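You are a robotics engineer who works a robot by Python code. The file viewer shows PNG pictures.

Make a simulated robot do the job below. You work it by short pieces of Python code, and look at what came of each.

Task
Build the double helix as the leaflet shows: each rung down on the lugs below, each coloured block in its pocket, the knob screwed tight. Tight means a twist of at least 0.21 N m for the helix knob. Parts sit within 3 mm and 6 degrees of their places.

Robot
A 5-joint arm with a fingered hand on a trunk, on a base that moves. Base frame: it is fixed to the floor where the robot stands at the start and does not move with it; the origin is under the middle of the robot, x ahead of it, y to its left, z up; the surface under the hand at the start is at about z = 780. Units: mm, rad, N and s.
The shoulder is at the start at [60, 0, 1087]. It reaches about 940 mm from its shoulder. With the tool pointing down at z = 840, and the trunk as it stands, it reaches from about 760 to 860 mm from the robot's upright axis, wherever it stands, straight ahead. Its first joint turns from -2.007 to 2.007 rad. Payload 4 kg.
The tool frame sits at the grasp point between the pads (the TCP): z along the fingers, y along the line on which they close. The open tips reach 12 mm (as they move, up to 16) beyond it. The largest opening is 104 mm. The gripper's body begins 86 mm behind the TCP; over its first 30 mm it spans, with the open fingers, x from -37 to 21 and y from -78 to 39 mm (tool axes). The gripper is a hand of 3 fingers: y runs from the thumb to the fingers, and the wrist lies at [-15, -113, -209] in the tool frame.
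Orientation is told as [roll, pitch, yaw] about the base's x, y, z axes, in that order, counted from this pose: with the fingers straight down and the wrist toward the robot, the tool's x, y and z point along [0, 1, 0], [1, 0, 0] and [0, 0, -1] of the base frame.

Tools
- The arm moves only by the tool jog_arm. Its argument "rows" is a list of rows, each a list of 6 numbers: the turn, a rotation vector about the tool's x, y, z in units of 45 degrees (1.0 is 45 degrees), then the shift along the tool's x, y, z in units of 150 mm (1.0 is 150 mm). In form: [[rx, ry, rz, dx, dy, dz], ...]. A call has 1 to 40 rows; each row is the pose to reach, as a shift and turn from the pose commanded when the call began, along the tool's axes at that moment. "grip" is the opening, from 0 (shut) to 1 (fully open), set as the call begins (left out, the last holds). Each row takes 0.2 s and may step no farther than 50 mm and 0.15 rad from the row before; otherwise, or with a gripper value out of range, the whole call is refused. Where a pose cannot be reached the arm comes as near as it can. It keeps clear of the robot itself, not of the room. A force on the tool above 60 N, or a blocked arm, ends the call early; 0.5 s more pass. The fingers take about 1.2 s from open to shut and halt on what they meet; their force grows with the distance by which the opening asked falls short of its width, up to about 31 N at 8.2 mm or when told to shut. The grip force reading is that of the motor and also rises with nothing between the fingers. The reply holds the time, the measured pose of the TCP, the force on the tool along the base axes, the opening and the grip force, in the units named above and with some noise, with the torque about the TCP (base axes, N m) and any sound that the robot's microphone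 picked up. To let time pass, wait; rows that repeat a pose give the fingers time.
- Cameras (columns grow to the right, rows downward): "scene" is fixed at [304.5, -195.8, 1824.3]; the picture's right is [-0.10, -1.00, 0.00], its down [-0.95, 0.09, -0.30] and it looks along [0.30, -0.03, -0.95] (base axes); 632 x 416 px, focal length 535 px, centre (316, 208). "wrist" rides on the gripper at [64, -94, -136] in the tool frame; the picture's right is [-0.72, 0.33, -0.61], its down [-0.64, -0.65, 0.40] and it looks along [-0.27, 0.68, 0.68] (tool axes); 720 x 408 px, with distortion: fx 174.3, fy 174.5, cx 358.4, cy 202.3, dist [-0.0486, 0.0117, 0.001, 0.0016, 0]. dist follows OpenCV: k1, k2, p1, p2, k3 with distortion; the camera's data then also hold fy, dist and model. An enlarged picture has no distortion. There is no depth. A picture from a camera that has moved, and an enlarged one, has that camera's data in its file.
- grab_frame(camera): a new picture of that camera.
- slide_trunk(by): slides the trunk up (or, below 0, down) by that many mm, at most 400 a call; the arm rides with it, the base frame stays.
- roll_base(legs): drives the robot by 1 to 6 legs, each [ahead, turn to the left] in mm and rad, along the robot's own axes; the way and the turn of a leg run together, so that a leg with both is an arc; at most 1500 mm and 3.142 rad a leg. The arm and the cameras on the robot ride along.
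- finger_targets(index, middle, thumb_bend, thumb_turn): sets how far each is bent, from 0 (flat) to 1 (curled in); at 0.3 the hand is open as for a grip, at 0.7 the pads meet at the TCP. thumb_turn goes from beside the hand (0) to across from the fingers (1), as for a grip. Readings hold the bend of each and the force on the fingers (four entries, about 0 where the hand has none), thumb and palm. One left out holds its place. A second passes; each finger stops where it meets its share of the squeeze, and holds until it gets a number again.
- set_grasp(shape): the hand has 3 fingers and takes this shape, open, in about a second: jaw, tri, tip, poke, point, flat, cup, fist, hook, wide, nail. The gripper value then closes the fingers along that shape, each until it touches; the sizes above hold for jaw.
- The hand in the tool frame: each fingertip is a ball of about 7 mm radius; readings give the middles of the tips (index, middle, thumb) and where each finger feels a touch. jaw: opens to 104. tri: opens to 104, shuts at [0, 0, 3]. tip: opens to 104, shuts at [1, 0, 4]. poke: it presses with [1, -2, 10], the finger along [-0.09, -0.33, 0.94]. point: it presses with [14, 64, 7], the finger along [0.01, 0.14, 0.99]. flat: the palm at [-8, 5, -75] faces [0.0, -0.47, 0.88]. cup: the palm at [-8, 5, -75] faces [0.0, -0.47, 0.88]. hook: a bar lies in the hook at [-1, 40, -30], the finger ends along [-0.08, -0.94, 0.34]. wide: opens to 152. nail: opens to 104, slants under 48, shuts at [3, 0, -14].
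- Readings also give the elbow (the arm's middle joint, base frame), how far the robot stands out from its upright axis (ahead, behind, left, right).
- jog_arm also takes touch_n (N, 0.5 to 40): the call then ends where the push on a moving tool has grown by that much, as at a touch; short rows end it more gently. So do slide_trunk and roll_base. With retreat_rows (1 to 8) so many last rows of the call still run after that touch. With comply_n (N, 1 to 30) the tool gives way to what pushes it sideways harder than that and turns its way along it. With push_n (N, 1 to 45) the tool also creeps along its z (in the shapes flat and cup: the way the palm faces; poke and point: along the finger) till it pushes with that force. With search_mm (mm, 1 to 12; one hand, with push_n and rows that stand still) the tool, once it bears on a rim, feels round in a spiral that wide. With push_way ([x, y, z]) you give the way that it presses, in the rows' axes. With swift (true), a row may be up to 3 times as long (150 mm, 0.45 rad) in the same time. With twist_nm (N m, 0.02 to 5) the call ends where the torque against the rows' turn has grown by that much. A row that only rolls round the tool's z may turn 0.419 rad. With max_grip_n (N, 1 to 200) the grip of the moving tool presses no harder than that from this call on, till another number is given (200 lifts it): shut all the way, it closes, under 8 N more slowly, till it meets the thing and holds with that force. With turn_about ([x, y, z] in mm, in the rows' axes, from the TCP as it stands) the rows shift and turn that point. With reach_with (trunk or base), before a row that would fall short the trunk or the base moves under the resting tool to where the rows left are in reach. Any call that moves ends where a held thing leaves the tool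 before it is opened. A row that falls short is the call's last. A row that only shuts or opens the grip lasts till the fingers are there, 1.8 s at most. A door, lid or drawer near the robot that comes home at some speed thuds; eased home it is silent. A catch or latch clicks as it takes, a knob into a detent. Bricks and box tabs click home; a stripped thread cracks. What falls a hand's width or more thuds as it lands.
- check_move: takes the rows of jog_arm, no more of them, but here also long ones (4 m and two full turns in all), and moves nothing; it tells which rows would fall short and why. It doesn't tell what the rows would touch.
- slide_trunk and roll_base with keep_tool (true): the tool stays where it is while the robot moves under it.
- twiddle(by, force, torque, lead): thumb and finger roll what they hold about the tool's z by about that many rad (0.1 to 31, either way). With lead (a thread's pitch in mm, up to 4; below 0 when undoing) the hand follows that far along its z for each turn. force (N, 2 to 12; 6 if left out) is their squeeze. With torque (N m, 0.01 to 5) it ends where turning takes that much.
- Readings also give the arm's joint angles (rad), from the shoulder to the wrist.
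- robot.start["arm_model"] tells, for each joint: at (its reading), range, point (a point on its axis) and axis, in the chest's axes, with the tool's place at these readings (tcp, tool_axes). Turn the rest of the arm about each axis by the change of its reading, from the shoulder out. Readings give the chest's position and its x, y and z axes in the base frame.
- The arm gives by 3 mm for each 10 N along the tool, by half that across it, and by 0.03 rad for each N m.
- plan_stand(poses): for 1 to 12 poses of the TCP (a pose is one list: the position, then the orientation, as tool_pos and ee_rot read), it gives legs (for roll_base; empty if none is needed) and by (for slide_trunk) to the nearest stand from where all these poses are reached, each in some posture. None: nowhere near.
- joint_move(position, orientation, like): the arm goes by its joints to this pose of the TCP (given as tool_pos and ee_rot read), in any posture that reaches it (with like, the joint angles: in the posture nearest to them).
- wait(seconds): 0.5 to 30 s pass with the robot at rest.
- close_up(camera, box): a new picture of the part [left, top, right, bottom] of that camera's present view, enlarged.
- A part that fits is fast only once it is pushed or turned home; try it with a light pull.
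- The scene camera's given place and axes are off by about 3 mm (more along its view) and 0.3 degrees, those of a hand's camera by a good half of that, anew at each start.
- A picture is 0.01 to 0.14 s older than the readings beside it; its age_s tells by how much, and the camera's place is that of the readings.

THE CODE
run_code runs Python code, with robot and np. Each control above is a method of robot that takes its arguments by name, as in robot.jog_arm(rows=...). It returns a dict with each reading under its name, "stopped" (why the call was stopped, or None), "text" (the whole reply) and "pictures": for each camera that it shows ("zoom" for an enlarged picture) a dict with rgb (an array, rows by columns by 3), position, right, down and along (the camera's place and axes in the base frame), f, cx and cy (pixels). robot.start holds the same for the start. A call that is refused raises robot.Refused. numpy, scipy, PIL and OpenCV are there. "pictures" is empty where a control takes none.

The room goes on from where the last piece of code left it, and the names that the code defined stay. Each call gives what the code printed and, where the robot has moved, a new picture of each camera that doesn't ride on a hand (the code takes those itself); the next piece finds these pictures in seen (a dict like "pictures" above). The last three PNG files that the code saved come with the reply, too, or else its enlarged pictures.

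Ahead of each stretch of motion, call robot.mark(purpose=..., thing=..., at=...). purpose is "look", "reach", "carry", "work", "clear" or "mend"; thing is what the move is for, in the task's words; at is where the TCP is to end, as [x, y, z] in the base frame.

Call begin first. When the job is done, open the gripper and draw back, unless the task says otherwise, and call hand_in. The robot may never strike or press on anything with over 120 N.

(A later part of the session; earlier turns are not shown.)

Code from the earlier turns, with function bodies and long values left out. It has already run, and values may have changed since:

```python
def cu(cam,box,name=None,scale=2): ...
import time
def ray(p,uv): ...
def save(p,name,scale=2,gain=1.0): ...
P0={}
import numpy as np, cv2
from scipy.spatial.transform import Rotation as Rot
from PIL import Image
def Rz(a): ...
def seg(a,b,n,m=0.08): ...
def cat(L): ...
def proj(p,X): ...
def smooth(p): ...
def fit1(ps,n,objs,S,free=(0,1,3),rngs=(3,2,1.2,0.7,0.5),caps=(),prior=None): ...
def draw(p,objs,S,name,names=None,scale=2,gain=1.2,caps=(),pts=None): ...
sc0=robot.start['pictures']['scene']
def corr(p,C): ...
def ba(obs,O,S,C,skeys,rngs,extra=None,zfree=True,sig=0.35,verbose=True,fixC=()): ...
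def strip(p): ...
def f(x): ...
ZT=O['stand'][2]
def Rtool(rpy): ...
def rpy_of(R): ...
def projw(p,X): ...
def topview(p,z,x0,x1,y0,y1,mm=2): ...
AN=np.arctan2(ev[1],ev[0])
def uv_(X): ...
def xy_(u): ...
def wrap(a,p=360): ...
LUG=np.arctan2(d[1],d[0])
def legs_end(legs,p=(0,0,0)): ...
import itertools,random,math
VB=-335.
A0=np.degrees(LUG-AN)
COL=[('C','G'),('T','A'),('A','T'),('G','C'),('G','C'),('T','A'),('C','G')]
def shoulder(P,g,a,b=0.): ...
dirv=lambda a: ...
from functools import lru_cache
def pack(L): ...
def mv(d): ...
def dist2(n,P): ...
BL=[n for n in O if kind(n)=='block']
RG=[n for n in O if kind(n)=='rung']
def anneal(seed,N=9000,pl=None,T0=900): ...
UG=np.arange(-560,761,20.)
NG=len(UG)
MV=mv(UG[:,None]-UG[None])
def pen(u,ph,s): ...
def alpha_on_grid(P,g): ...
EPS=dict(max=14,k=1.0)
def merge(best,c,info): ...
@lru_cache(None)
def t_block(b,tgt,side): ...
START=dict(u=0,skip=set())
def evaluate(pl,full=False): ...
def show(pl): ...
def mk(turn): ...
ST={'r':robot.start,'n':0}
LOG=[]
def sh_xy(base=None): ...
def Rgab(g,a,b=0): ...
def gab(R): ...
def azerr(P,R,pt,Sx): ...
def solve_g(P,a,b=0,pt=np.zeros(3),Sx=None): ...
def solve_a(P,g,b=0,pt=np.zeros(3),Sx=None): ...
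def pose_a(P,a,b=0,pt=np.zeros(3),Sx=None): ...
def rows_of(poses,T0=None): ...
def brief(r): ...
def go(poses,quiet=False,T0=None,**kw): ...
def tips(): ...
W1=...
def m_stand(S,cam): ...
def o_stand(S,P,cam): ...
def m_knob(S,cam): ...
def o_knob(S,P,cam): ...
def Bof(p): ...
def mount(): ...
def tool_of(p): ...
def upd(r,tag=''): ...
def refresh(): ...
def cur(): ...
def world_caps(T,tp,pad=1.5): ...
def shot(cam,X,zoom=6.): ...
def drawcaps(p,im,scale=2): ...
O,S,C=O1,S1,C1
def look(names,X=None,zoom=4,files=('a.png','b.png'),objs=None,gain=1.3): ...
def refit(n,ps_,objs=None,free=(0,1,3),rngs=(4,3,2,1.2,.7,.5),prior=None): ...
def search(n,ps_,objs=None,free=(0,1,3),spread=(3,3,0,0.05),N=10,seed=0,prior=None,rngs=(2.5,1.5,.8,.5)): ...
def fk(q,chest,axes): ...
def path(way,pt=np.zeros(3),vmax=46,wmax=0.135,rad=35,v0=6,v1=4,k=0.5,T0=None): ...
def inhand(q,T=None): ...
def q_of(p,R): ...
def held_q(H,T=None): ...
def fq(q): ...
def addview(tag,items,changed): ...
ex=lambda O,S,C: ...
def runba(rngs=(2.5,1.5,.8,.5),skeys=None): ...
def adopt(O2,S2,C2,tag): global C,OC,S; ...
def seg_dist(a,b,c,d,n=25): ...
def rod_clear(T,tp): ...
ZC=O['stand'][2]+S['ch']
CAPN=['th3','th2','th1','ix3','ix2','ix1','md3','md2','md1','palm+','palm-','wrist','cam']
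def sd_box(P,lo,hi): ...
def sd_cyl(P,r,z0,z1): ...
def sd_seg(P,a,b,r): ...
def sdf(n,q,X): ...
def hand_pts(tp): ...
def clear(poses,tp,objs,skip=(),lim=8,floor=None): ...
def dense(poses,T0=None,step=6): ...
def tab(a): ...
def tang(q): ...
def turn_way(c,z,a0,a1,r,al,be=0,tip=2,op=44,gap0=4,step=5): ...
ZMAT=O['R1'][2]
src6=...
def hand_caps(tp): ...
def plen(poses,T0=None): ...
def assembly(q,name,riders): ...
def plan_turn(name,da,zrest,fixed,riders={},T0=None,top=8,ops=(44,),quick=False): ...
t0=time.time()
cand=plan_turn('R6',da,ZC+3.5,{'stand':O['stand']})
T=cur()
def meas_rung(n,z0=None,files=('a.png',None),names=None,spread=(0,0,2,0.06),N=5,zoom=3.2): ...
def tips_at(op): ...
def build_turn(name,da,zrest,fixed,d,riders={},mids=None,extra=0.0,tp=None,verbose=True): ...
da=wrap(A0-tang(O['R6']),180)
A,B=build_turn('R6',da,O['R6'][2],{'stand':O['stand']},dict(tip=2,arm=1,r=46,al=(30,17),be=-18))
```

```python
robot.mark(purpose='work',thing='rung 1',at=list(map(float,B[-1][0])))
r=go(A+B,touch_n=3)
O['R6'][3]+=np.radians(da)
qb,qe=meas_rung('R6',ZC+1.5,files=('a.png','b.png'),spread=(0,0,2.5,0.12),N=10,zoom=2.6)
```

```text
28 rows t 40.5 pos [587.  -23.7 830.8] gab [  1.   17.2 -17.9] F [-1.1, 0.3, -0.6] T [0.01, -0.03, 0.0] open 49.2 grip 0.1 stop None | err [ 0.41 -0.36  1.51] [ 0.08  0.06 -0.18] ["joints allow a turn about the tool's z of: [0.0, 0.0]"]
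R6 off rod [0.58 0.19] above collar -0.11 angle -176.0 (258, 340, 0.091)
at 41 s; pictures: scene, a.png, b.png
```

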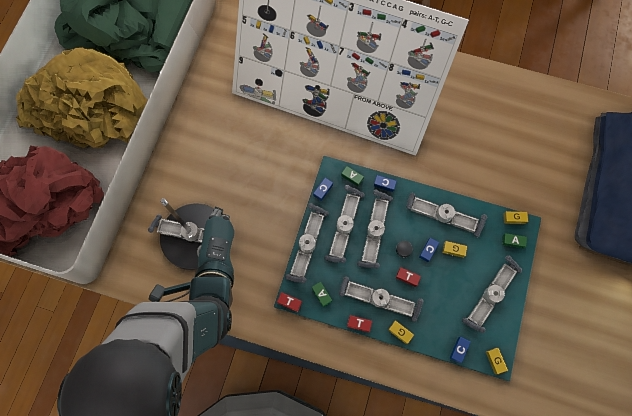

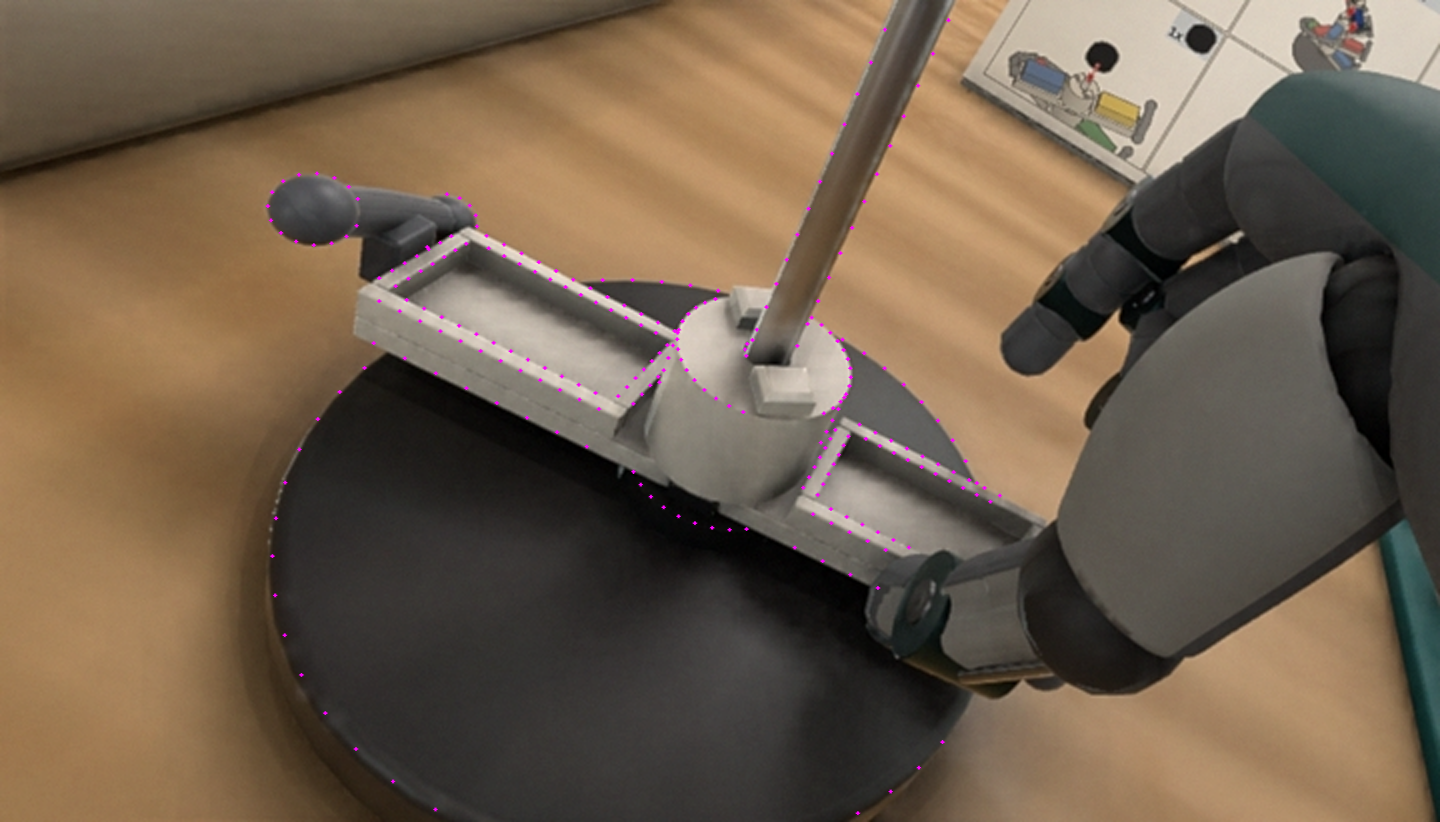

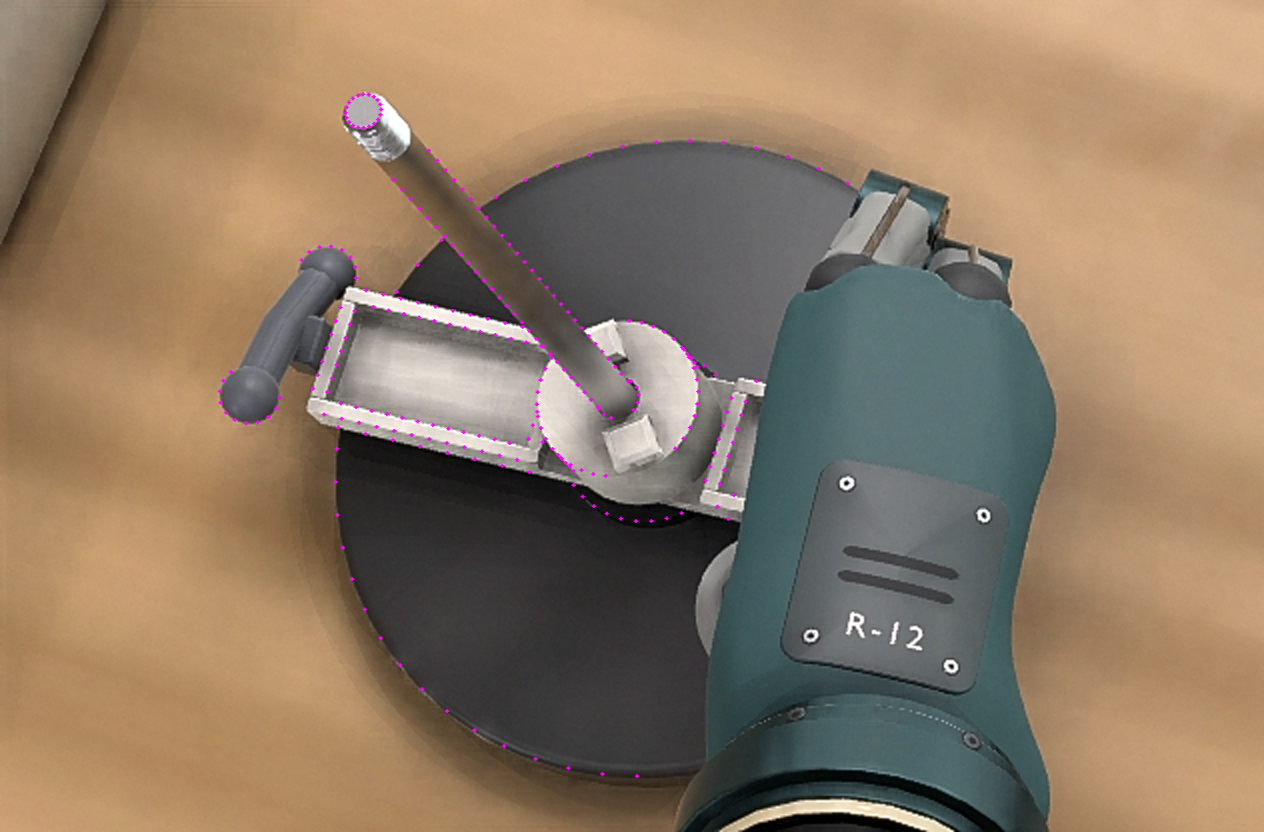

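```python
O['R6']=np.array(O['R6']);seat={1:'R6'}
# exact lug direction: fit the lug top faces in the empty-stand pictures
def m_lug(S,cam):
    L=[];a,b,w,z=S['l0'],S['l1'],S['lw']/2,S['lz']
    for s in(1,-1):
        L+=[seg((s*a,w,z),(s*b,w,z),8),seg((s*a,-w,z),(s*b,-w,z),8),seg((s*a,-w,z),(s*a,w,z),8),seg((s*b,-w,z),(s*b,w,z),8)]
    return cat(L)
ims=[]
for p in(P0['stand2'],P0['stand']):
    pc=corr(p,C);g_=np.arange(-20,20,0.06);Y,X=np.meshgrid(-g_,-g_);Pw=np.stack([X,Y,0*X+S['ch']+3.4],-1).reshape(-1,3)@Rz(LUG).T+O['stand'][:3]
    uvs=proj(pc,Pw).reshape(len(g_),len(g_),2).astype(np.float32)-0.5
    im=np.clip(cv2.remap(p['rgb'],uvs[...,0],uvs[...,1],cv2.INTER_CUBIC)*3.0,0,255).astype(np.uint8)
    for y in(-3.6,0,3.6): x=int((20-y)/0.06);im[::6,x]=[255,0,255]
    ims.append(im)
Image.fromarray(np.hstack(ims)).save('a.png')
PH=12.0;tp28=tips_at(28);PTB=tp28[[0,2]].mean(0)
def hand_at(P,g,a): R=Rgab(g,a);return P-R@PTB,R
AC=np.arange(-42,43,3.)
for k in(1,2,3,4,5,6,7,0):
    z=ZC+S['hh']*(k-1) if k else ZMAT;q=np.r_[O['stand'][:2],z,tab(0)];ob={'R':q}
    if k: ob['stand']=O['stand']
    if k>1: ob['Rb']=np.r_[q[:2],z-S['hh'],tab(-36)]
    for s_ in(1,-1):
        P=q[:3]+Rz(tab(0))@[41.5*s_,0,4+PH+1.5];m=[]
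        for a in AC:
            cl=clear([hand_at(P,0,a)],tp28,ob,skip={('th3','R'),('ix3','R')},lim=20);m.append(min([v[0]-(2 if kk[1]=='stand' else 0) for kk,v in cl.items()]+[20]))
        ok=AC[np.array(m)>=3];print(k,s_,ok.min(),ok.max(),len(ok),np.round(m).astype(int).tolist())
```

```text
1 1 -6.0 24.0 11 [-17, -22, -23, -20, -17, -21, -23, -19, -15, -10, -5, 0, 5, 10, 14, 13, 12, 11, 10, 8, 7, 5, 4, 2, 0, -1, -3, -4, -6]
1 -1 -42.0 -6.0 13 [9, 10, 10, 11, 12, 13, 14, 15, 16, 16, 16, 12, 7, 2, -3, -8, -13, -18, -22, -22, -18, -16, -21, -23, -20, -16, -12, -10, -11]
2 1 -6.0 24.0 11 [-17, -22, -23, -20, -17, -21, -23, -19, -15, -10, -5, 0, 5, 10, 14, 13, 12, 11, 10, 8, 7, 5, 4, 2, 0, -1, -3, -4, -6]
2 -1 -42.0 -6.0 13 [9, 10, 10, 11, 12, 13, 14, 15, 16, 17, 17, 12, 7, 2, -3, -8, -13, -18, -22, -22, -18, -16, -21, -23, -20, -16, -12, -10, -11]
3 1 -6.0 24.0 11 [-17, -22, -23, -20, -17, -21, -23, -19, -15, -10, -5, 0, 5, 10, 14, 13, 12, 11, 10, 8, 7, 5, 4, 2, 0, -1, -3, -4, -6]
3 -1 -42.0 -6.0 13 [9, 10, 10, 11, 12, 13, 14, 15, 16, 17, 17, 12, 7, 2, -3, -8, -13, -18, -22, -22, -18, -16, -21, -23, -20, -16, -12, -10, -11]
4 1 -6.0 24.0 11 [-17, -22, -23, -20, -17, -21, -23, -19, -15, -10, -5, 0, 5, 10, 14, 13, 12, 11, 10, 8, 7, 5, 4, 2, 0, -1, -3, -4, -6]
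4 -1 -42.0 -6.0 13 [9, 10, 10, 11, 12, 13, 14, 15, 16, 17, 17, 12, 7, 2, -3, -8, -13, -18, -22, -22, -18, -16, -21, -23, -20, -16, -12, -10, -11]
5 1 -6.0 24.0 11 [-17, -19, -17, -14, -17, -20, -18, -16, -12, -7, -3, 2, 7, 11, 14, 13, 12, 11, 10, 8, 7, 5, 4, 2, 0, -1, -3, -4, -6]
5 -1 -42.0 -3.0 14 [9, 10, 10, 11, 12, 13, 14, 15, 16, 17, 18, 14, 9, 4, 0, -5, -9, -13, -17, -19, -18, -14, -16, -19, -20, -16, -12, -10, -11]
6 1 -24.0 24.0 17 [0, -1, -2, -1, 0, 2, 4, 6, 9, 12, 15, 18, 17, 16, 14, 13, 12, 11, 10, 8, 7, 5, 4, 2, 0, -1, -3, -4, -6]
6 -1 -42.0 15.0 20 [9, 10, 10, 11, 12, 13, 14, 15, 16, 17, 18, 18, 18, 18, 16, 14, 11, 8, 6, 4, 2, 1, -1, -3, -5, -7, -9, -10, -11]
7 1 -42.0 24.0 23 [8, 10, 13, 15, 17, 17, 17, 18, 18, 18, 18, 18, 17, 16, 14, 13, 12, 11, 10, 8, 7, 5, 4, 2, 0, -1, -3, -4, -6]
7 -1 -42.0 24.0 23 [9, 10, 10, 11, 12, 13, 14, 15, 16, 17, 18, 18, 18, 18, 17, 16, 14, 13, 11, 9, 7, 5, 4, 2, -1, -3, -5, -7, -8]
0 1 -42.0 24.0 23 [10, 10, 10, 10, 10, 10, 10, 10, 10, 10, 10, 10, 10, 10, 10, 10, 10, 10, 10, 8, 7, 5, 4, 2, 0, -1, -3, -4, -6]
0 -1 -42.0 27.0 24 [9, 10, 10, 10, 10, 10, 10, 10, 10, 10, 10, 10, 10, 10, 10, 10, 10, 10, 10, 10, 8, 7, 5, 3, 2, 0, -1, -3, -4]
at 41 s; pictures: a.png
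```

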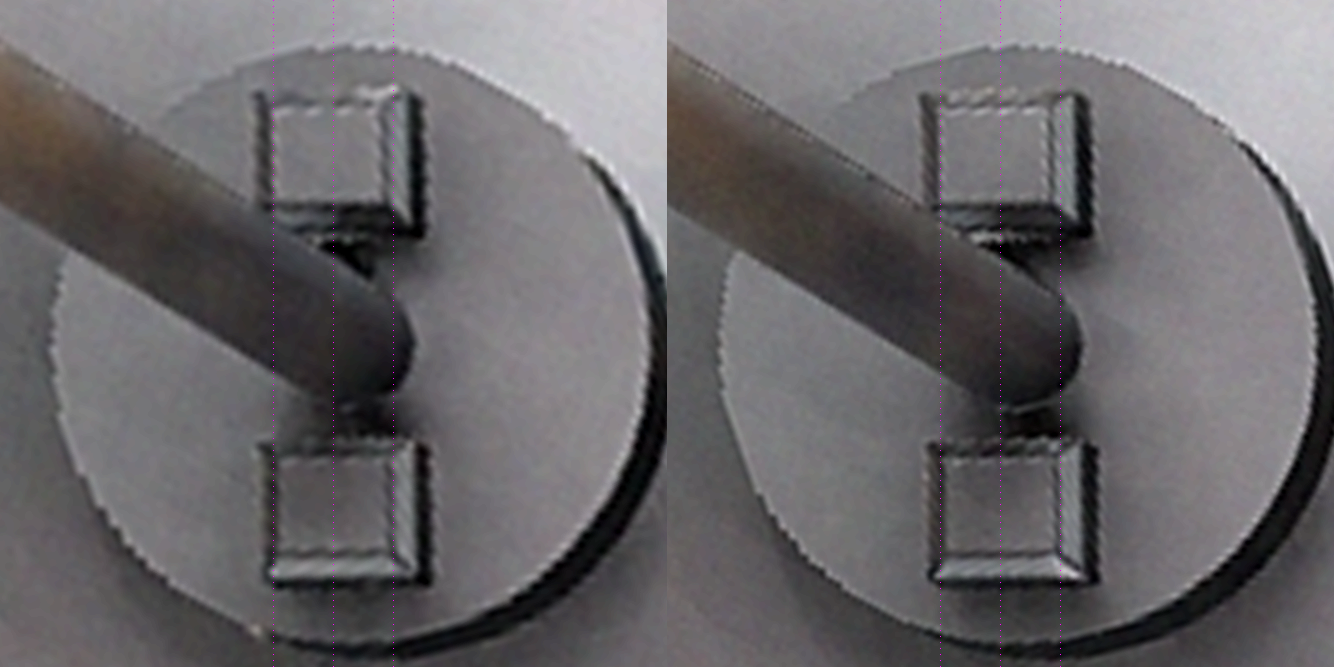

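```python
A0=3.5;LUG=AN+np.radians(A0)
pa=cu('scene',[40,170,200,290],'a.png');pa['cam']='scene'
w=dict(robot.start['pictures']['wrist']);Image.fromarray(w['rgb'][100:260,90:420]).resize((1320,640),Image.LANCZOS).save('b.png')
refresh();save(ST['w'],'c.png',gain=1.4)
```

```text
at 41 s; pictures: a.png, b.png, c.png
```

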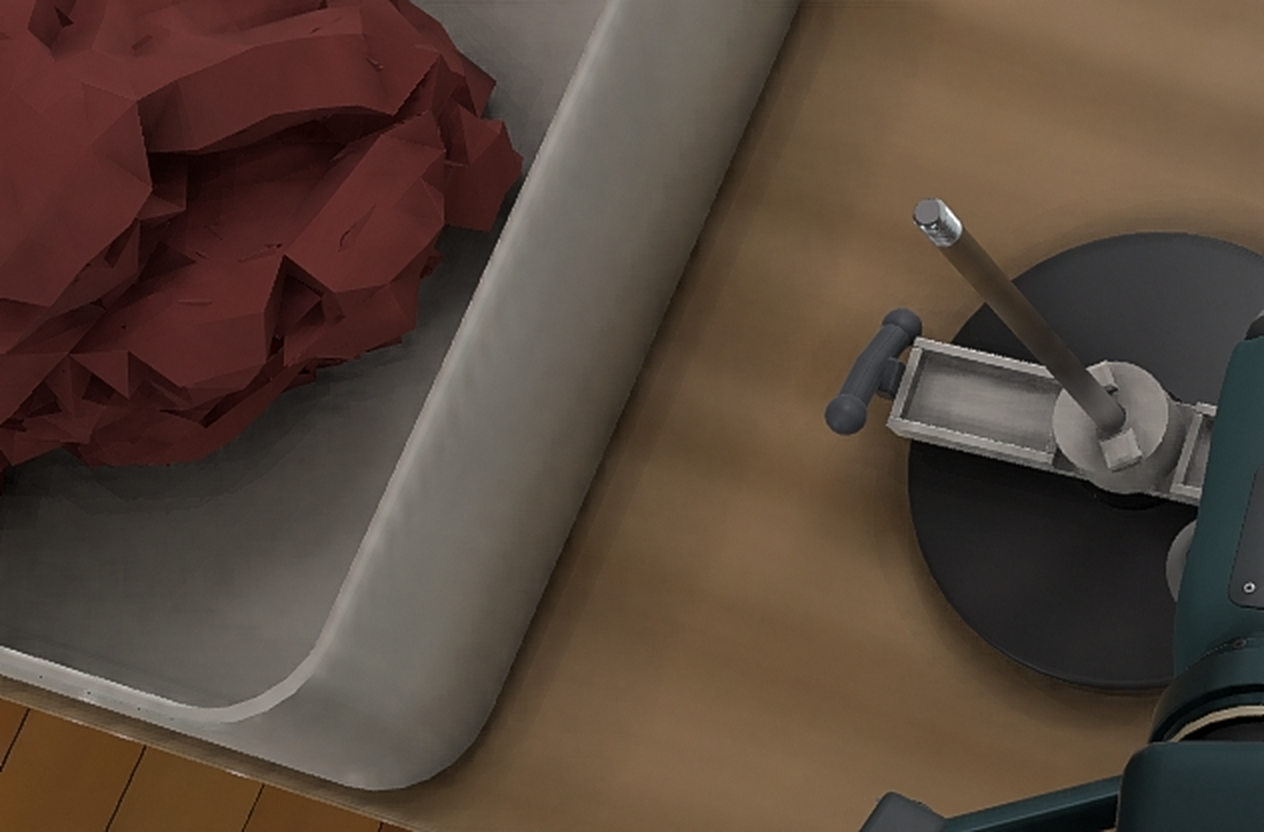

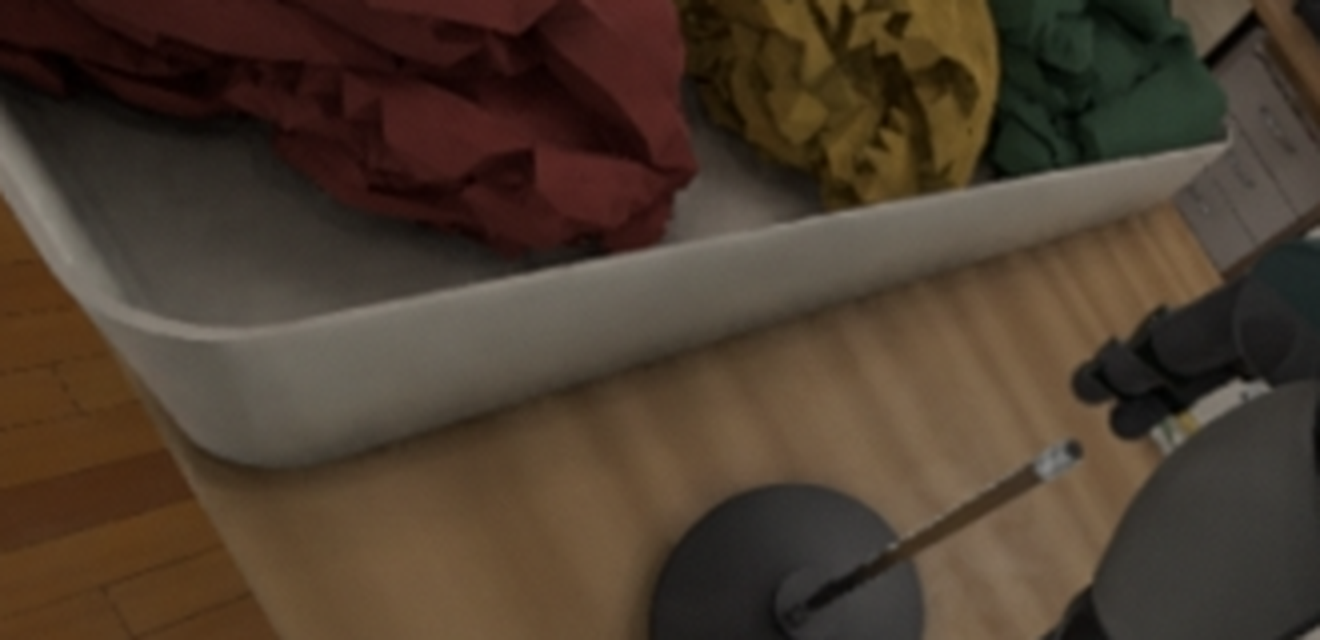

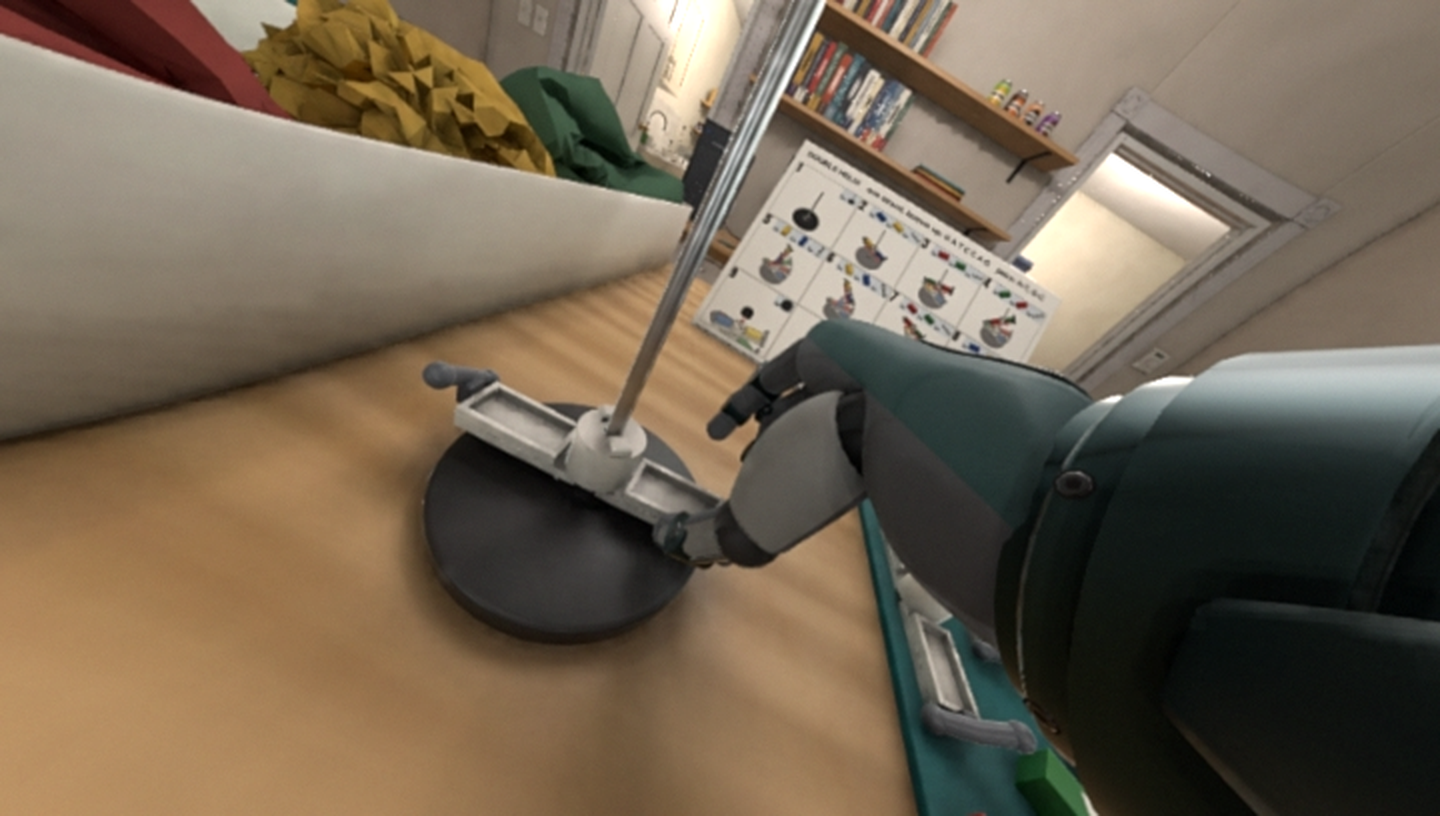

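```python
pz=cu('wrist',[385,62,535,160],'a.png')
def rayw(p,uv):
    K=np.array([[p['f'],0,p['cx']],[0,p['fy'],p['cy']],[0,0,1]])
    n=cv2.undistortPointsIter(np.array(uv,float).reshape(-1,1,2),K,np.array(p['dist'],float),None,None,(3,100,1e-9)).reshape(-1,2)
    d=p['along']+n[:,:1]*p['right']+n[:,1:]*p['down'];return d/np.linalg.norm(d,axis=1)[:,None]
pac=corr(strip(pa),C)
d=ray(pac,np.array([[610,0],[340,605]])/2);n1=np.cross(*d)
for w_,px in((w,np.array([[400,312],[900,205]])/4+[90,100]),(ST['w'],np.array([[100,64],[600,188]])/2)):
    dd=rayw(w_,px)
    for x in dd: t=(pac['position']-w_['position'])@n1/(x@n1);X=w_['position']+t*x;print('rim',uv_(X),X[2])
s0=corr(strip(sc0),C);dl=rayw(ST['w'],np.array([[1060,298],[807,140],[695,322]])/2)
def tri2(o1,d1,o2,d2):
    t=np.linalg.lstsq(np.stack([d1,-d2],1),o2-o1,rcond=None)[0];return (o1+t[0]*d1+o2+t[1]*d2)/2
X=tri2(s0['position'],ray(s0,[468.5,19.5])[0],ST['w']['position'],dl[0]);print('leaflet top right',uv_(X),X[2])
X=tri2(s0['position'],ray(s0,[233,94])[0],ST['w']['position'],dl[2]);print('leaflet bottom left',uv_(X),X[2])
# room on the right, from the first hover's wrist picture
wh=LOG[1][2] if len(LOG[1])>2 else None
ph=dict(strip(W1['R4']));ph.update({k:ST['w'][k] for k in('f','fy','cx','cy','dist')})
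for nm,px,z in(('table right edge',(860,290),ZT),('table right edge',(955,345),ZT),('shelf foot',(835,278),0),('tv stand near edge',(935,325),400),('tv stand near edge',(935,325),500),('tv corner',(990,318),450)):
    x=rayw(ph,np.array([px])/2)[0];X=ph['position']+x*(z-ph['position'][2])/x[2];print(nm,z,uv_(X))
```

```text
rim [-408.84   66.27] 881.5199167247293
rim [-404.13  273.25] 893.9859295510811
rim [-403.55  120.62] 892.8911755027473
rim [-406.16  380.72] 891.5455045842357
leaflet top right [135.37 610.23] 1047.0675058019851
leaflet bottom left [-284.9   480.64] 790.6981384717327
table right edge 783.1419954842864 [808.22 300.63]
table right edge 783.1419954842864 [799.96 118.04]
shelf foot 0 [2622.92  993.83]
tv stand near edge 400 [1761.16  208.4 ]
tv stand near edge 500 [1518.22  196.4 ]
tv corner 450 [1974.32   56.11]
at 41 s; pictures: a.png
```

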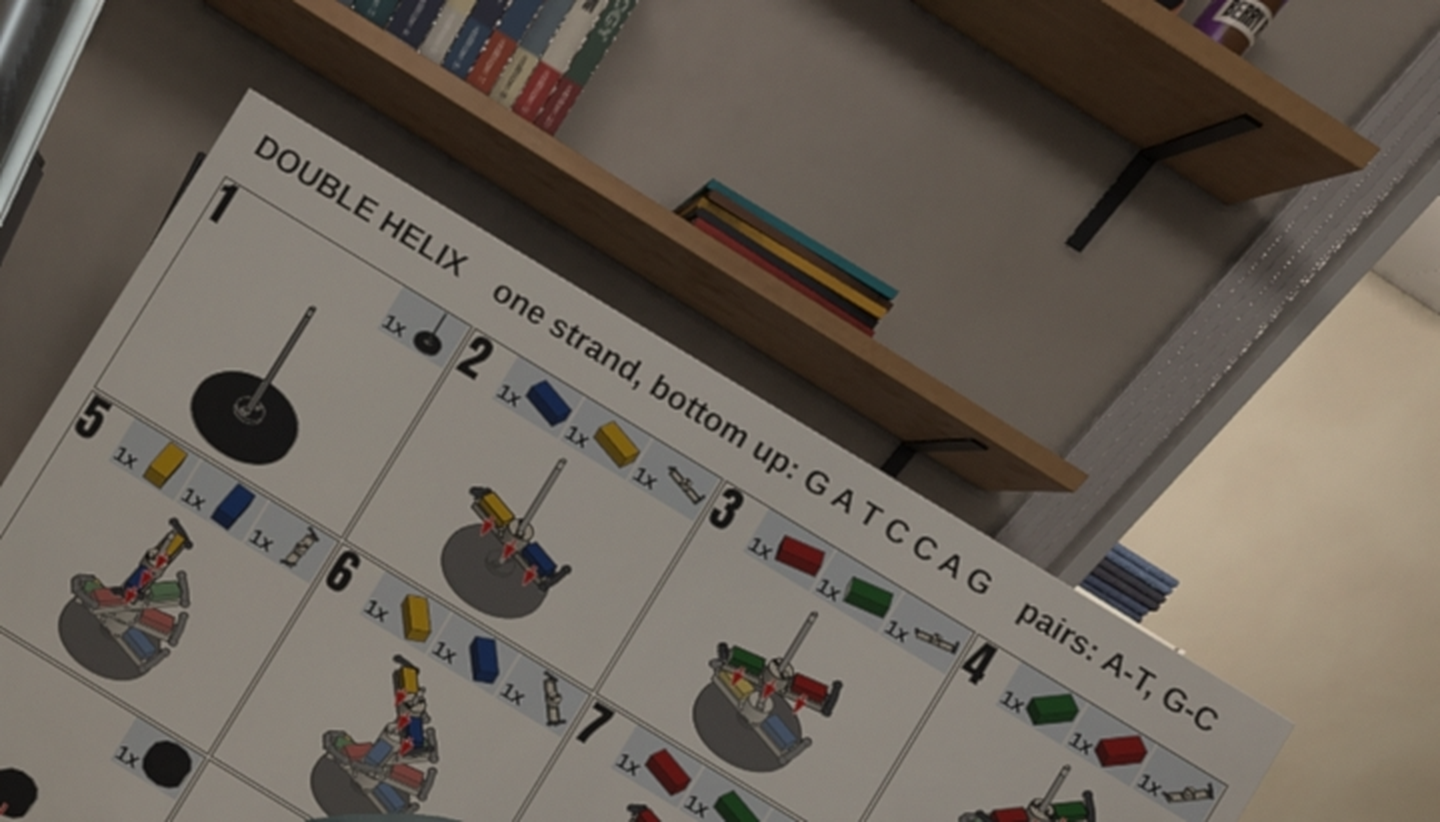

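```python
sdf0=sdf
def sdf(n,q,X):
    if n!='room': return sdf0(n,q,X)
    P=np.c_[uv_(X),X[:,2]];nl=np.array([0,-0.872,0.489])
    leaf=np.maximum(np.maximum((P-[0,462,786])@nl,P[:,2]-1055),abs(P[:,0]+75)-220)
    return np.min([sd_box(P,(-900,0,700),(-402,700,895)),sd_box(P,(-900,50,700),(-435,700,990)),sd_box(P,(478,370,700),(810,700,845)),leaf],0)
def clear(poses,tp,objs,skip=(),lim=8):
    X,R_,I=hand_pts(tp);out={}
    for j,(p,R) in enumerate(poses):
        Wd=p+X@R.T;ob=objs[j] if isinstance(objs,list) else objs
        for n,q in list(ob.items())+[('floor',None),('room',None)]:
            if q is not None and n!='stand' and np.linalg.norm(q[:2]-p[:2])>280: continue
            d=(Wd[:,2]-ZMAT if n=='floor' else sdf(n,q if q is None else np.array(q,float),Wd))-R_
            for i in set(I[d<lim]):
                if (CAPN[i],n) in skip or (i in(0,3) and n=='floor' and d[I==i].min()>2.5): continue
                v=round(float(d[I==i].min()),1)
                if v<out.get((CAPN[i],n),(99,))[0]: out[(CAPN[i],n)]=(v,j)
    return out
U={n:uv_(O[n]) for n in O};ANG={n:wrap(tang(O[n]),180) for n in O}
PICK={};tp29=tips_at(29)
for b in BL:
    for g in ANG[b]+np.array([-180,0,180]):
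        if abs(g)>115: continue
        L=[]
        for a in AC:
            cl=clear([hand_at(O[b][:3]+[0,0,PH],g,a)],tp29,{n:O[n] for n in O if n!=b},lim=2.5);L.append(frozenset(k[1] for k in cl))
        PICK[b,round(g)]=L
        print(b,round(g),{n:(int(min(a for a,l in zip(AC,L) if n in l)),int(max(a for a,l in zip(AC,L) if n in l))) for n in set().union(*L)})
for k in(1,2,5,6,7):
    at=wrap(A0+36*(k-1),180);P=np.r_[xy_(U['stand']-41.5*dirv(at)),ZC+S['hh']*(k-1)+17]
    print(k,[int(a) for a in AC if any(kk[1]=='room' for kk in clear([hand_at(P,at,a)],tp28,{},lim=15))])
```

```text
C1 -107 {'R2': (-42, -24), 'room': (-42, -36)}
C1 73 {'R2': (33, 42)}
A1 -17 {'C1': (-42, -39), 'R2': (-30, 42)}
C2 -1 {'R3': (-42, 42)}
G1 16 {'A2': (-42, -27)}
A2 7 {'G1': (-42, 42), 'R7': (-42, 6)}
C3 -103 {'G2': (-42, -18), 'knob': (30, 42)}
C3 77 {'G2': (18, 42), 'knob': (-42, 9)}
G2 3 {'R4': (-42, -30)}
T1 -7 {'knob': (-42, -24), 'R5': (-42, -33)}
A3 -42 {'R5': (-33, 42)}
T2 -6 {'R1': (-42, 42), 'A3': (39, 42)}
T3 3 {'R5': (3, 42)}
G3 -20 {'R5': (-42, 42)}
C4 -100 {}
C4 80 {}
G4 -54 {}
1 [-42, -39, -36, -33, -30, -27, -24, -21]
2 []
5 [-42, -39, -36, -33]
6 [-42]
7 []
at 41 s; pictures: none, as the robot has not moved
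```

```python
tp27=tips_at(27)
for b,g in(('G3',-20.6),('T2',-5.9),('A2',7.2),('A3',-41.6),('T3',2.6),('C3',76.4),('A1',-17.3),('C2',-1.6),('G1',15.5),('T1',-7.1)):
    for off in(-7,0,7):
        P=O[b][:3]+[0,0,PH]+Rz(tab(g))@[off,0,0];s=''
        for a in(-30,-15,0,15,24):
            cl=clear([hand_at(P,g,a)],tp27,{n:O[n] for n in O if n!=b},lim=4)
            k=min(cl,key=lambda k:cl[k][0]) if cl else None;s+=' %-16s'%('%s/%s %.1f'%(k+(cl[k][0],)) if k else '-')
        print(b,'%3d'%off,s)
```

```text
G3  -7  ix3/R5 1.1       ix3/R5 1.7       ix3/R5 2.1       ix3/R5 2.4       ix2/R5 2.0      
G3   0  ix2/R5 1.2       ix2/R5 1.7       ix2/R5 1.1       ix2/R5 0.4       ix2/R5 -0.2     
G3   7  ix2/R5 -0.7      ix2/R5 -0.1      ix2/R5 0.4       ix2/R5 0.7       ix2/R5 0.8      
T2  -7  ix2/R1 -2.6      ix2/R1 -2.7      ix2/R1 -2.9      ix2/R1 -3.2      ix2/R1 -3.5     
T2   0  ix2/R1 -3.6      ix2/R1 -3.3      ix2/R1 -3.0      ix2/R1 -3.9      ix2/R1 -4.4     
T2   7  ix2/R1 -4.3      ix2/R1 -4.0      ix2/R1 -4.0      ix2/R1 -4.0      ix2/R1 -3.5     
A2  -7  ix2/G1 -4.5      th2/R7 -4.5      ix2/G1 -3.0      ix2/G1 -2.8      ix2/G1 -2.9     
A2   0  th2/R7 -7.0      th2/R7 -3.8      ix2/G1 -2.2      ix2/G1 -2.0      ix2/G1 -2.1     
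A2   7  th2/R7 -5.0      ix2/G1 -1.9      ix2/G1 -1.4      ix2/G1 -1.2      ix2/G1 -1.2     
A3  -7  -                -                md1/R5 2.9       md1/R5 -4.2      md1/R5 -8.7     
A3   0  ix2/R5 2.4       ix2/R5 1.0       md1/R5 -1.4      md1/R5 -7.5      md1/R5 -10.5    
A3   7  ix2/R5 -2.9      ix2/R5 -4.3      ix2/R5 -6.0      ix2/R5 -7.9      ix2/R5 -8.9     
T3  -7  -                -                -                md1/R5 2.2       md1/R5 0.4      
T3   0  -                -                md1/R5 3.1       md1/R5 -0.9      md1/R5 -2.1     
T3   7  -                -                md1/R5 0.6       md1/R5 -2.3      ix2/R5 -4.5     
C3  -7  ix2/knob -6.9    ix2/knob -5.7    ix2/knob -4.2    ix2/knob -2.6    ix2/knob -1.6   
C3   0  ix2/knob -3.0    ix2/knob -0.8    ix2/knob 1.4     th3/G2 2.7       th3/G2 1.7      
C3   7  th3/G2 -1.9      th3/G2 -2.0      th3/G2 -2.5      th3/G2 -4.1      th3/G2 -5.1     
A1  -7  th2/C1 3.6       -                th3/R2 3.9       th3/R2 0.4       th3/R2 -2.4     
A1   0  th3/R2 2.9       th3/R2 0.2       th3/R2 -2.8      th3/R2 -5.7      th3/R2 -8.0     
A1   7  th3/R2 -3.2      th3/R2 -6.0      th3/R2 -8.2      th3/R2 -9.7      th3/R2 -10.3    
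C2  -7  th3/R3 -8.3      th3/R3 -10.7     th3/R3 -11.3     th3/R3 -10.3     th3/R3 -9.8     
C2   0  th3/R3 -11.8     th3/R3 -10.7     th3/R3 -9.8      th3/R3 -9.8      th3/R3 -9.9     
C2   7  th3/R3 -10.2     th3/R3 -9.5      th3/R3 -8.6      th3/R3 -7.8      th3/R3 -7.5     
G1  -7  th3/A2 2.1       th3/A2 3.3       -                -                -               
G1   0  th3/A2 3.0       -                -                -                -               
G1   7  th3/A2 3.6       -                -                -                -               
T1  -7  ix2/knob -3.2    ix2/knob -1.3    ix2/knob 0.6     ix2/knob 2.4     ix2/knob 3.5    
T1   0  ix2/knob 0.9     -                -                -                -               
T1   7  -                -                -                -                -
at 41 s; pictures: none, as the robot has not moved
```

```python
def tables():
    global PICK,PLACE,HUB,U,ANG
    U={n:uv_(O[n]) for n in O};ANG={n:wrap(tang(O[n]),180) for n in O};PICK={};PLACE={};HUB={}
    left={n:O[n] for n in O if n not in DONE}
    for b in BL:
        if b in DONE: continue
        for i in(-1,0,1):
            g=ANG[b]+180*i
            if abs(g)<=115: PICK[b,i]=[frozenset(k[1] for k in clear([hand_at(O[b][:3]+[0,0,PH],g,a)],tp27,{n:left[n] for n in left if n!=b},lim=1.5)) for a in AC]
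    tp42=tips_at(42)
    for r in RG:
        if r in DONE: continue
        oth={n:left[n] for n in left if n!=r}
        for side in(0,1):
            P=np.r_[xy_(U[r]+41.5*dirv(ANG[r]+180*side)),ZMAT+17.5]
            for i in(-1,0,1):
                g=ANG[r]+180*i
                if abs(g)<=115: PLACE[r,side,i]=[frozenset(k[1] for k in clear([hand_at(P,g,a)],tp27,oth,lim=2.5)) for a in AC]
        HUB[r]=[frozenset(k[1] for k in clear([hand_at(O[r][:3]+[0,0,20.5],g,30)],tp42,left,lim=2.0)) for g in GH]
GH=np.arange(-111,112,3.);DONE={'R6'};tables()
def near(tabl,grid,x,present):
    bad=np.array([len(l&present)>0 for l in tabl]);return np.where(np.interp(x,grid,bad.astype(float))>0.5,1e5,0)
LIMS={1:((-5,23),(-19,-6)),2:((-5,23),(-40,-6)),3:((-5,23),(-40,-6)),4:((-5,23),(-40,-6)),5:((-5,23),(-30,-4)),6:((-24,23),(-38,13)),7:((-42,23),(-42,23))}
NUD=dict(cost=350,ok={'C4':set(),'G4':set(),'C1':{'A1'},'C3':{'G2'}})
@lru_cache(None)
def rel_b(b,tgt,side):
    s=set().union(*[l for k,v in PICK.items() if k[0]==b for l in v])|NUD['ok'].get(b,set())
    if not isinstance(tgt,int): s|=set().union(*[l for k,v in PLACE.items() if k[:2]==(tgt,side) for l in v])
    return frozenset(s-{b})
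@lru_cache(None)
def t_block2(b,tgt,side,present):
    if isinstance(tgt,int): at=A0+36*(tgt-1)+180*side;c=U['stand']
    else: at=ANG[tgt]+180*side;c=U[tgt]
    P=c+41.5*dirv(at);best=None;Z=np.zeros((NG,NG))
    for j in(-1,0,1):
        g2=wrap(at,180)+180*j;r2=alpha_on_grid(P,g2) if abs(g2)<=115 else None
        if r2 is None: continue
        if isinstance(tgt,int): lo,hi=LIMS[tgt][0 if dirv(at)@dirv(g2)>0 else 1];c2=r2[2]
        else: lo,hi=-42,23;c2=r2[2]+near(PLACE[tgt,side,j],AC,r2[0],present)
        c2=c2+np.where((r2[0]>=lo)&(r2[0]<=hi),0,1e5)
        for i in(-1,0,1):
            g1=ANG[b]+180*i;r1=alpha_on_grid(U[b],g1) if (b,i) in PICK else None
            if r1 is None: continue
            c1=r1[2]+near(PICK[b,i],AC,r1[0],present)
            e=abs(r1[0][:,None]-r2[0][None]);cst=c1[:,None]+c2[None]+MV+np.where(e>EPS['max'],1e5,EPS['k']*e**2)
            best=merge(best,cst,np.stack([Z+r1[0][:,None],Z+r2[0][None],Z+g1,Z+g2,Z+r1[1][:,None],Z+r2[1][None]]))
        if b in NUD['ok'] and not(NUD['ok'][b]&present):
            ph=np.degrees(np.arctan2(UG-U[b][0],U[b][1]-VB));s=np.hypot(UG-U[b][0],U[b][1]-VB)-113
            g1=ph[:,None]-np.degrees(np.arctan(1.327*np.sin(np.radians(r2[0]))))[None]
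            cst=pen(UG,ph,s)[:,None]+c2[None]+MV+NUD['cost']+abs(wrap(g1-ANG[b],180))
            best=merge(best,cst,np.stack([Z+99,Z+r2[0][None],g1,Z+g2,Z+ph[:,None],Z+r2[1][None]]))
    return best if best is not None and best[0].min()<5e4 else None
@lru_cache(None)
def t_rung2(r,k,flip,filled,present):
    d=wrap(A0+36*(k-1)+180*flip-ANG[r]);g=np.arange(-110,110.1,1.);a=30
    u1,p1,s1=shoulder(U[r],g,a+0*g);u2,p2,s2=shoulder(U['stand'],g,a+0*g);ok1=abs(p1)<70;ok2=abs(p2)<70
    G1=np.interp(UG,u1[ok1],g[ok1]);G2=np.interp(UG,u2[ok2],g[ok2])
    c1=pen(UG,G1+33.6,np.interp(UG,u1[ok1],s1[ok1]))+near(HUB[r],GH,G1,present|{r});c2=pen(UG,G2+33.6,np.interp(UG,u2[ok2],s2[ok2]))
    if filled: c1=c1+np.where(abs(wrap(G1-ANG[r],180))>34,1e5,0)
    rs=wrap(d-(G2[None]-G1[:,None]));rest=abs(rs);Z=np.zeros((NG,NG))
    cst=c1[:,None]+c2[None]+MV+np.where(rest<1.6,0,250+2.5*rest)+np.where(rest>100,1e5,0)
    return [cst,np.stack([Z+30,rs,Z+G1[:,None],Z+G2[None],Z+G1[:,None]+33.6,Z+G2[None]+33.6])] if cst.min()<5e4 else None
@lru_cache(None)
def rel_r(r): return frozenset(set().union(*HUB[r])-{r})
def evaluate(pl,full=False):
    seq=[];present=frozenset(set(O)|{'room','floor'})-DONE;extra=0
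    for k in range(1,8):
        r,fl,bs,pre,first=pl['r'][k-1],pl['fl'][k-1],pl['b'][k-1],pl['pre'][k-1],pl['first'][k-1]
        order=(first,1-first);items=[('b',s,True) for s in order if pre[s]]+[('r',0,0)]+[('b',s,False) for s in order if not pre[s]]
        for t,s,p in items:
            n=r if t=='r' else bs[s]
            if n in DONE or n in INRUNG: continue
            present=present-{n}
            if t=='r': T=t_rung2(r,k,fl,any(pre),present&rel_r(r));nm=(k,r,fl);extra+=60*(pre[0]!=pre[1])
            else:
                tg,sd_=(r,(s+fl)%2) if p else (k,s);T=t_block2(n,tg,sd_,present&rel_b(n,tg,sd_));nm=(k,n,s,'mat' if p else 'stand')
            if T is None: extra+=5000;continue
            seq.append((nm,T))
    c=np.where(abs(UG-START['u'])<=10,0,1e5);bp=[]
    for nm,T in seq:
        M=c[:,None]+MV;M2=M.min(0)[:,None]+T[0];c=M2.min(0)
        if full: bp.append((M.argmin(0),M2.argmin(0)))
    c=c+mv(np.maximum(0,abs(UG-60)-260))
    if not full: return c.min()+extra
    j=c.argmin();out=[]
    for (nm,T),(b1,b2) in zip(seq[::-1],bp[::-1]): i=b2[j];out.append((nm,np.r_[UG[i],UG[j],T[1][:,i,j]]));j=b1[i]
    return c.min()+extra,out[::-1]
INRUNG=set();FIXR={1:'R6'};FIXB={};FIXPRE={1:[0,0]};FIXFL={}
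def anneal(seed,N=9000,T0=900):
    rnd=random.Random(seed);pool={c:[b for b in BL if b[0]==c and b not in FIXB.values()] for c in'ATGC'};rs=[r for r in RG if r not in FIXR.values()];rnd.shuffle(rs)
    for v in pool.values(): rnd.shuffle(v)
    pl=dict(r=[FIXR.get(k) or rs.pop() for k in range(1,8)],fl=[FIXFL.get(k,rnd.randint(0,1)) for k in range(1,8)],b=[[FIXB.get((k+1,s)) or pool[c].pop() for s,c in enumerate(cc)] for k,cc in enumerate(COL)],pre=[list(FIXPRE.get(k,[0,0])) for k in range(1,8)],first=[0]*7)
    e=evaluate(pl);best=(e,pl)
    for i in range(N):
        T=T0*(20/T0)**(i/N);q=dict(r=pl['r'][:],fl=pl['fl'][:],b=[x[:] for x in pl['b']],pre=[x[:] for x in pl['pre']],first=pl['first'][:])
        for _ in range(rnd.choice([1,1,2,3])):
            m=rnd.random();k=rnd.randrange(7);k2=rnd.randrange(7);s=rnd.randint(0,1)
            if m<.25:
                if k+1 in FIXR or k2+1 in FIXR: continue
                q['r'][k],q['r'][k2]=q['r'][k2],q['r'][k]
                for j in(k,k2): q['fl'][j]=int(abs(wrap(A0+36*j-ANG[q['r'][j]]-30))>90)
            elif m<.32:
                if k+1 not in FIXFL: q['fl'][k]^=1
            elif m<.68:
                c=COL[k][s];k2=rnd.choice([j for j in range(7) if c in COL[j]]);s2=COL[k2].index(c)
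                if (k+1,s) in FIXB or (k2+1,s2) in FIXB: continue
                q['b'][k][s],q['b'][k2][s2]=q['b'][k2][s2],q['b'][k][s]
            elif m<.86:
                if k+1 not in FIXPRE and (k+1,s) not in FIXB: q['pre'][k][s]^=1
            else: q['first'][k]^=1
        e2=evaluate(q)
        if e2<e or rnd.random()<math.exp((e-e2)/T): pl,e=q,e2
        if e<best[0]: best=(e,pl)
    return best
def replan(secs=40,N=14000):
    for f in(t_block2,t_rung2,rel_b,rel_r): f.cache_clear()
    t0=time.time();res=[]
    while time.time()-t0<secs: res.append(anneal(len(res),N=N,T0=1500))
    res.sort(key=lambda x:x[0]);print([round(r[0]) for r in res]);show(res[0][1]);return res[0][1]
START['u']=-20
plB=replan(45)
NUD['cost']=5000;plC=replan(35);NUD['cost']=350
```

```text
[10377, 10377, 10377, 11096, 11281, 12916, 13006, 13064, 13064, 13064]
(1, 'C4', 0, 'stand') u 120 -> 120  a 99 -> 22  g -49 -> 4  az -23 -> 30
(1, 'G1', 1, 'stand') u 120 -> -440  a -29 -> -16  g 16 -> 4  az -17 -> -16
(2, 'R2', 1) u 160 -> 160  a 30 -> -79  g -25 -> 3  az 9 -> 37
(2, 'T3', 0, 'stand') u 160 -> 160  a 1 -> -3  g 3 -> 40  az 4 -> 35
(2, 'A2', 1, 'stand') u 500 -> 0  a 2 -> -7  g 7 -> 40  az 11 -> 30
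(3, 'T1', 1, 'mat') u 0 -> 0  a -9 -> -8  g -7 -> -1  az -19 -> -12
(3, 'A1', 0, 'mat') u 0 -> 280  a 11 -> 8  g -17 -> -1  az -3 -> 9
(3, 'R5', 0) u 280 -> 280  a 30 -> 45  g -21 -> 11  az 13 -> 44
(4, 'G2', 0, 'mat') u 280 -> 280  a -1 -> 3  g 3 -> -4  az 2 -> 1
(4, 'C3', 1, 'mat') u 280 -> 280  a 99 -> 8  g -3 -> -4  az 7 -> 7
(4, 'R4', 0) u 280 -> 280  a 30 -> 73  g -31 -> 11  az 3 -> 44
(5, 'C1', 1, 'mat') u 440 -> 660  a -33 -> -32  g 73 -> 70  az 37 -> 35
(5, 'G4', 0, 'mat') u 660 -> 660  a 99 -> -40  g 74 -> 70  az 34 -> 29
(5, 'R7', 0) u -120 -> 120  a 30 -> 1  g -76 -> -0  az -42 -> 34
(6, 'R1', 0) u 120 -> 120  a 30 -> 72  g -22 -> -0  az 12 -> 34
(6, 'T2', 0, 'stand') u 120 -> -100  a 17 -> 12  g -6 -> 4  az 15 -> 19
(6, 'A3', 1, 'stand') u -100 -> 60  a 18 -> 18  g -42 -> 4  az -19 -> 25
(7, 'R3', 0) u 60 -> 60  a 30 -> -89  g -40 -> -5  az -6 -> 29
(7, 'G3', 1, 'stand') u 60 -> 60  a 1 -> -9  g -20 -> 40  az -19 -> 28
(7, 'C2', 0, 'stand') u 60 -> 60  a -1 -> -3  g -1 -> 40  az -3 -> 35
10377.188974903174 4200.0 12
[16806, 16806, 16806, 16806, 16806, 17282, 19651, 20301]
(1, 'G1', 1, 'stand') u 240 -> -340  a -20 -> -7  g 16 -> 4  az -8 -> -6
(2, 'R2', 1) u 160 -> 160  a 30 -> -79  g -25 -> 3  az 9 -> 37
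(2, 'T3', 0, 'stand') u 160 -> 160  a 1 -> -3  g 3 -> 40  az 4 -> 35
(2, 'A1', 1, 'stand') u -60 -> 0  a 7 -> -7  g -17 -> 40  az -8 -> 30
(3, 'T1', 1, 'mat') u 0 -> 0  a -9 -> -8  g -7 -> -4  az -19 -> -15
(3, 'A2', 0, 'mat') u 500 -> 400  a 2 -> 10  g 7 -> -4  az 11 -> 10
(3, 'R4', 0) u 400 -> 400  a 30 -> 41  g -21 -> 17  az 12 -> 50
(4, 'C1', 1, 'mat') u 400 -> -180  a -36 -> -23  g 73 -> -1  az 35 -> -28
(4, 'G4', 0, 'mat') u -180 -> 180  a 1 -> -0  g -54 -> -1  az -53 -> -1
(4, 'R5', 0) u 180 -> 180  a 30 -> 76  g -33 -> 4  az 1 -> 38
(5, 'G2', 0, 'mat') u 20 -> 740  a -19 -> -33  g 3 -> 70  az -20 -> 35
(5, 'C4', 1, 'mat') u 660 -> 660  a -37 -> -32  g 80 -> 70  az 42 -> 35
(5, 'R7', 0) u -120 -> 120  a 30 -> 1  g -76 -> -0  az -42 -> 34
(6, 'R1', 0) u 120 -> 120  a 30 -> 72  g -22 -> -0  az 12 -> 34
(6, 'T2', 0, 'stand') u 120 -> -100  a 17 -> 12  g -6 -> 4  az 15 -> 19
(6, 'A3', 1, 'stand') u -100 -> 60  a 18 -> 18  g -42 -> 4  az -19 -> 25
(7, 'R3', 0) u 60 -> 60  a 30 -> -89  g -40 -> -5  az -6 -> 29
(7, 'C2', 0, 'stand') u 60 -> 60  a -1 -> -3  g -1 -> 40  az -3 -> 35
(7, 'G3', 1, 'stand') u 60 -> 60  a 1 -> -9  g -20 -> 40  az -19 -> 28
16805.783475104945 5520.0 16
at 41 s; pictures: none, as the robot has not moved
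```

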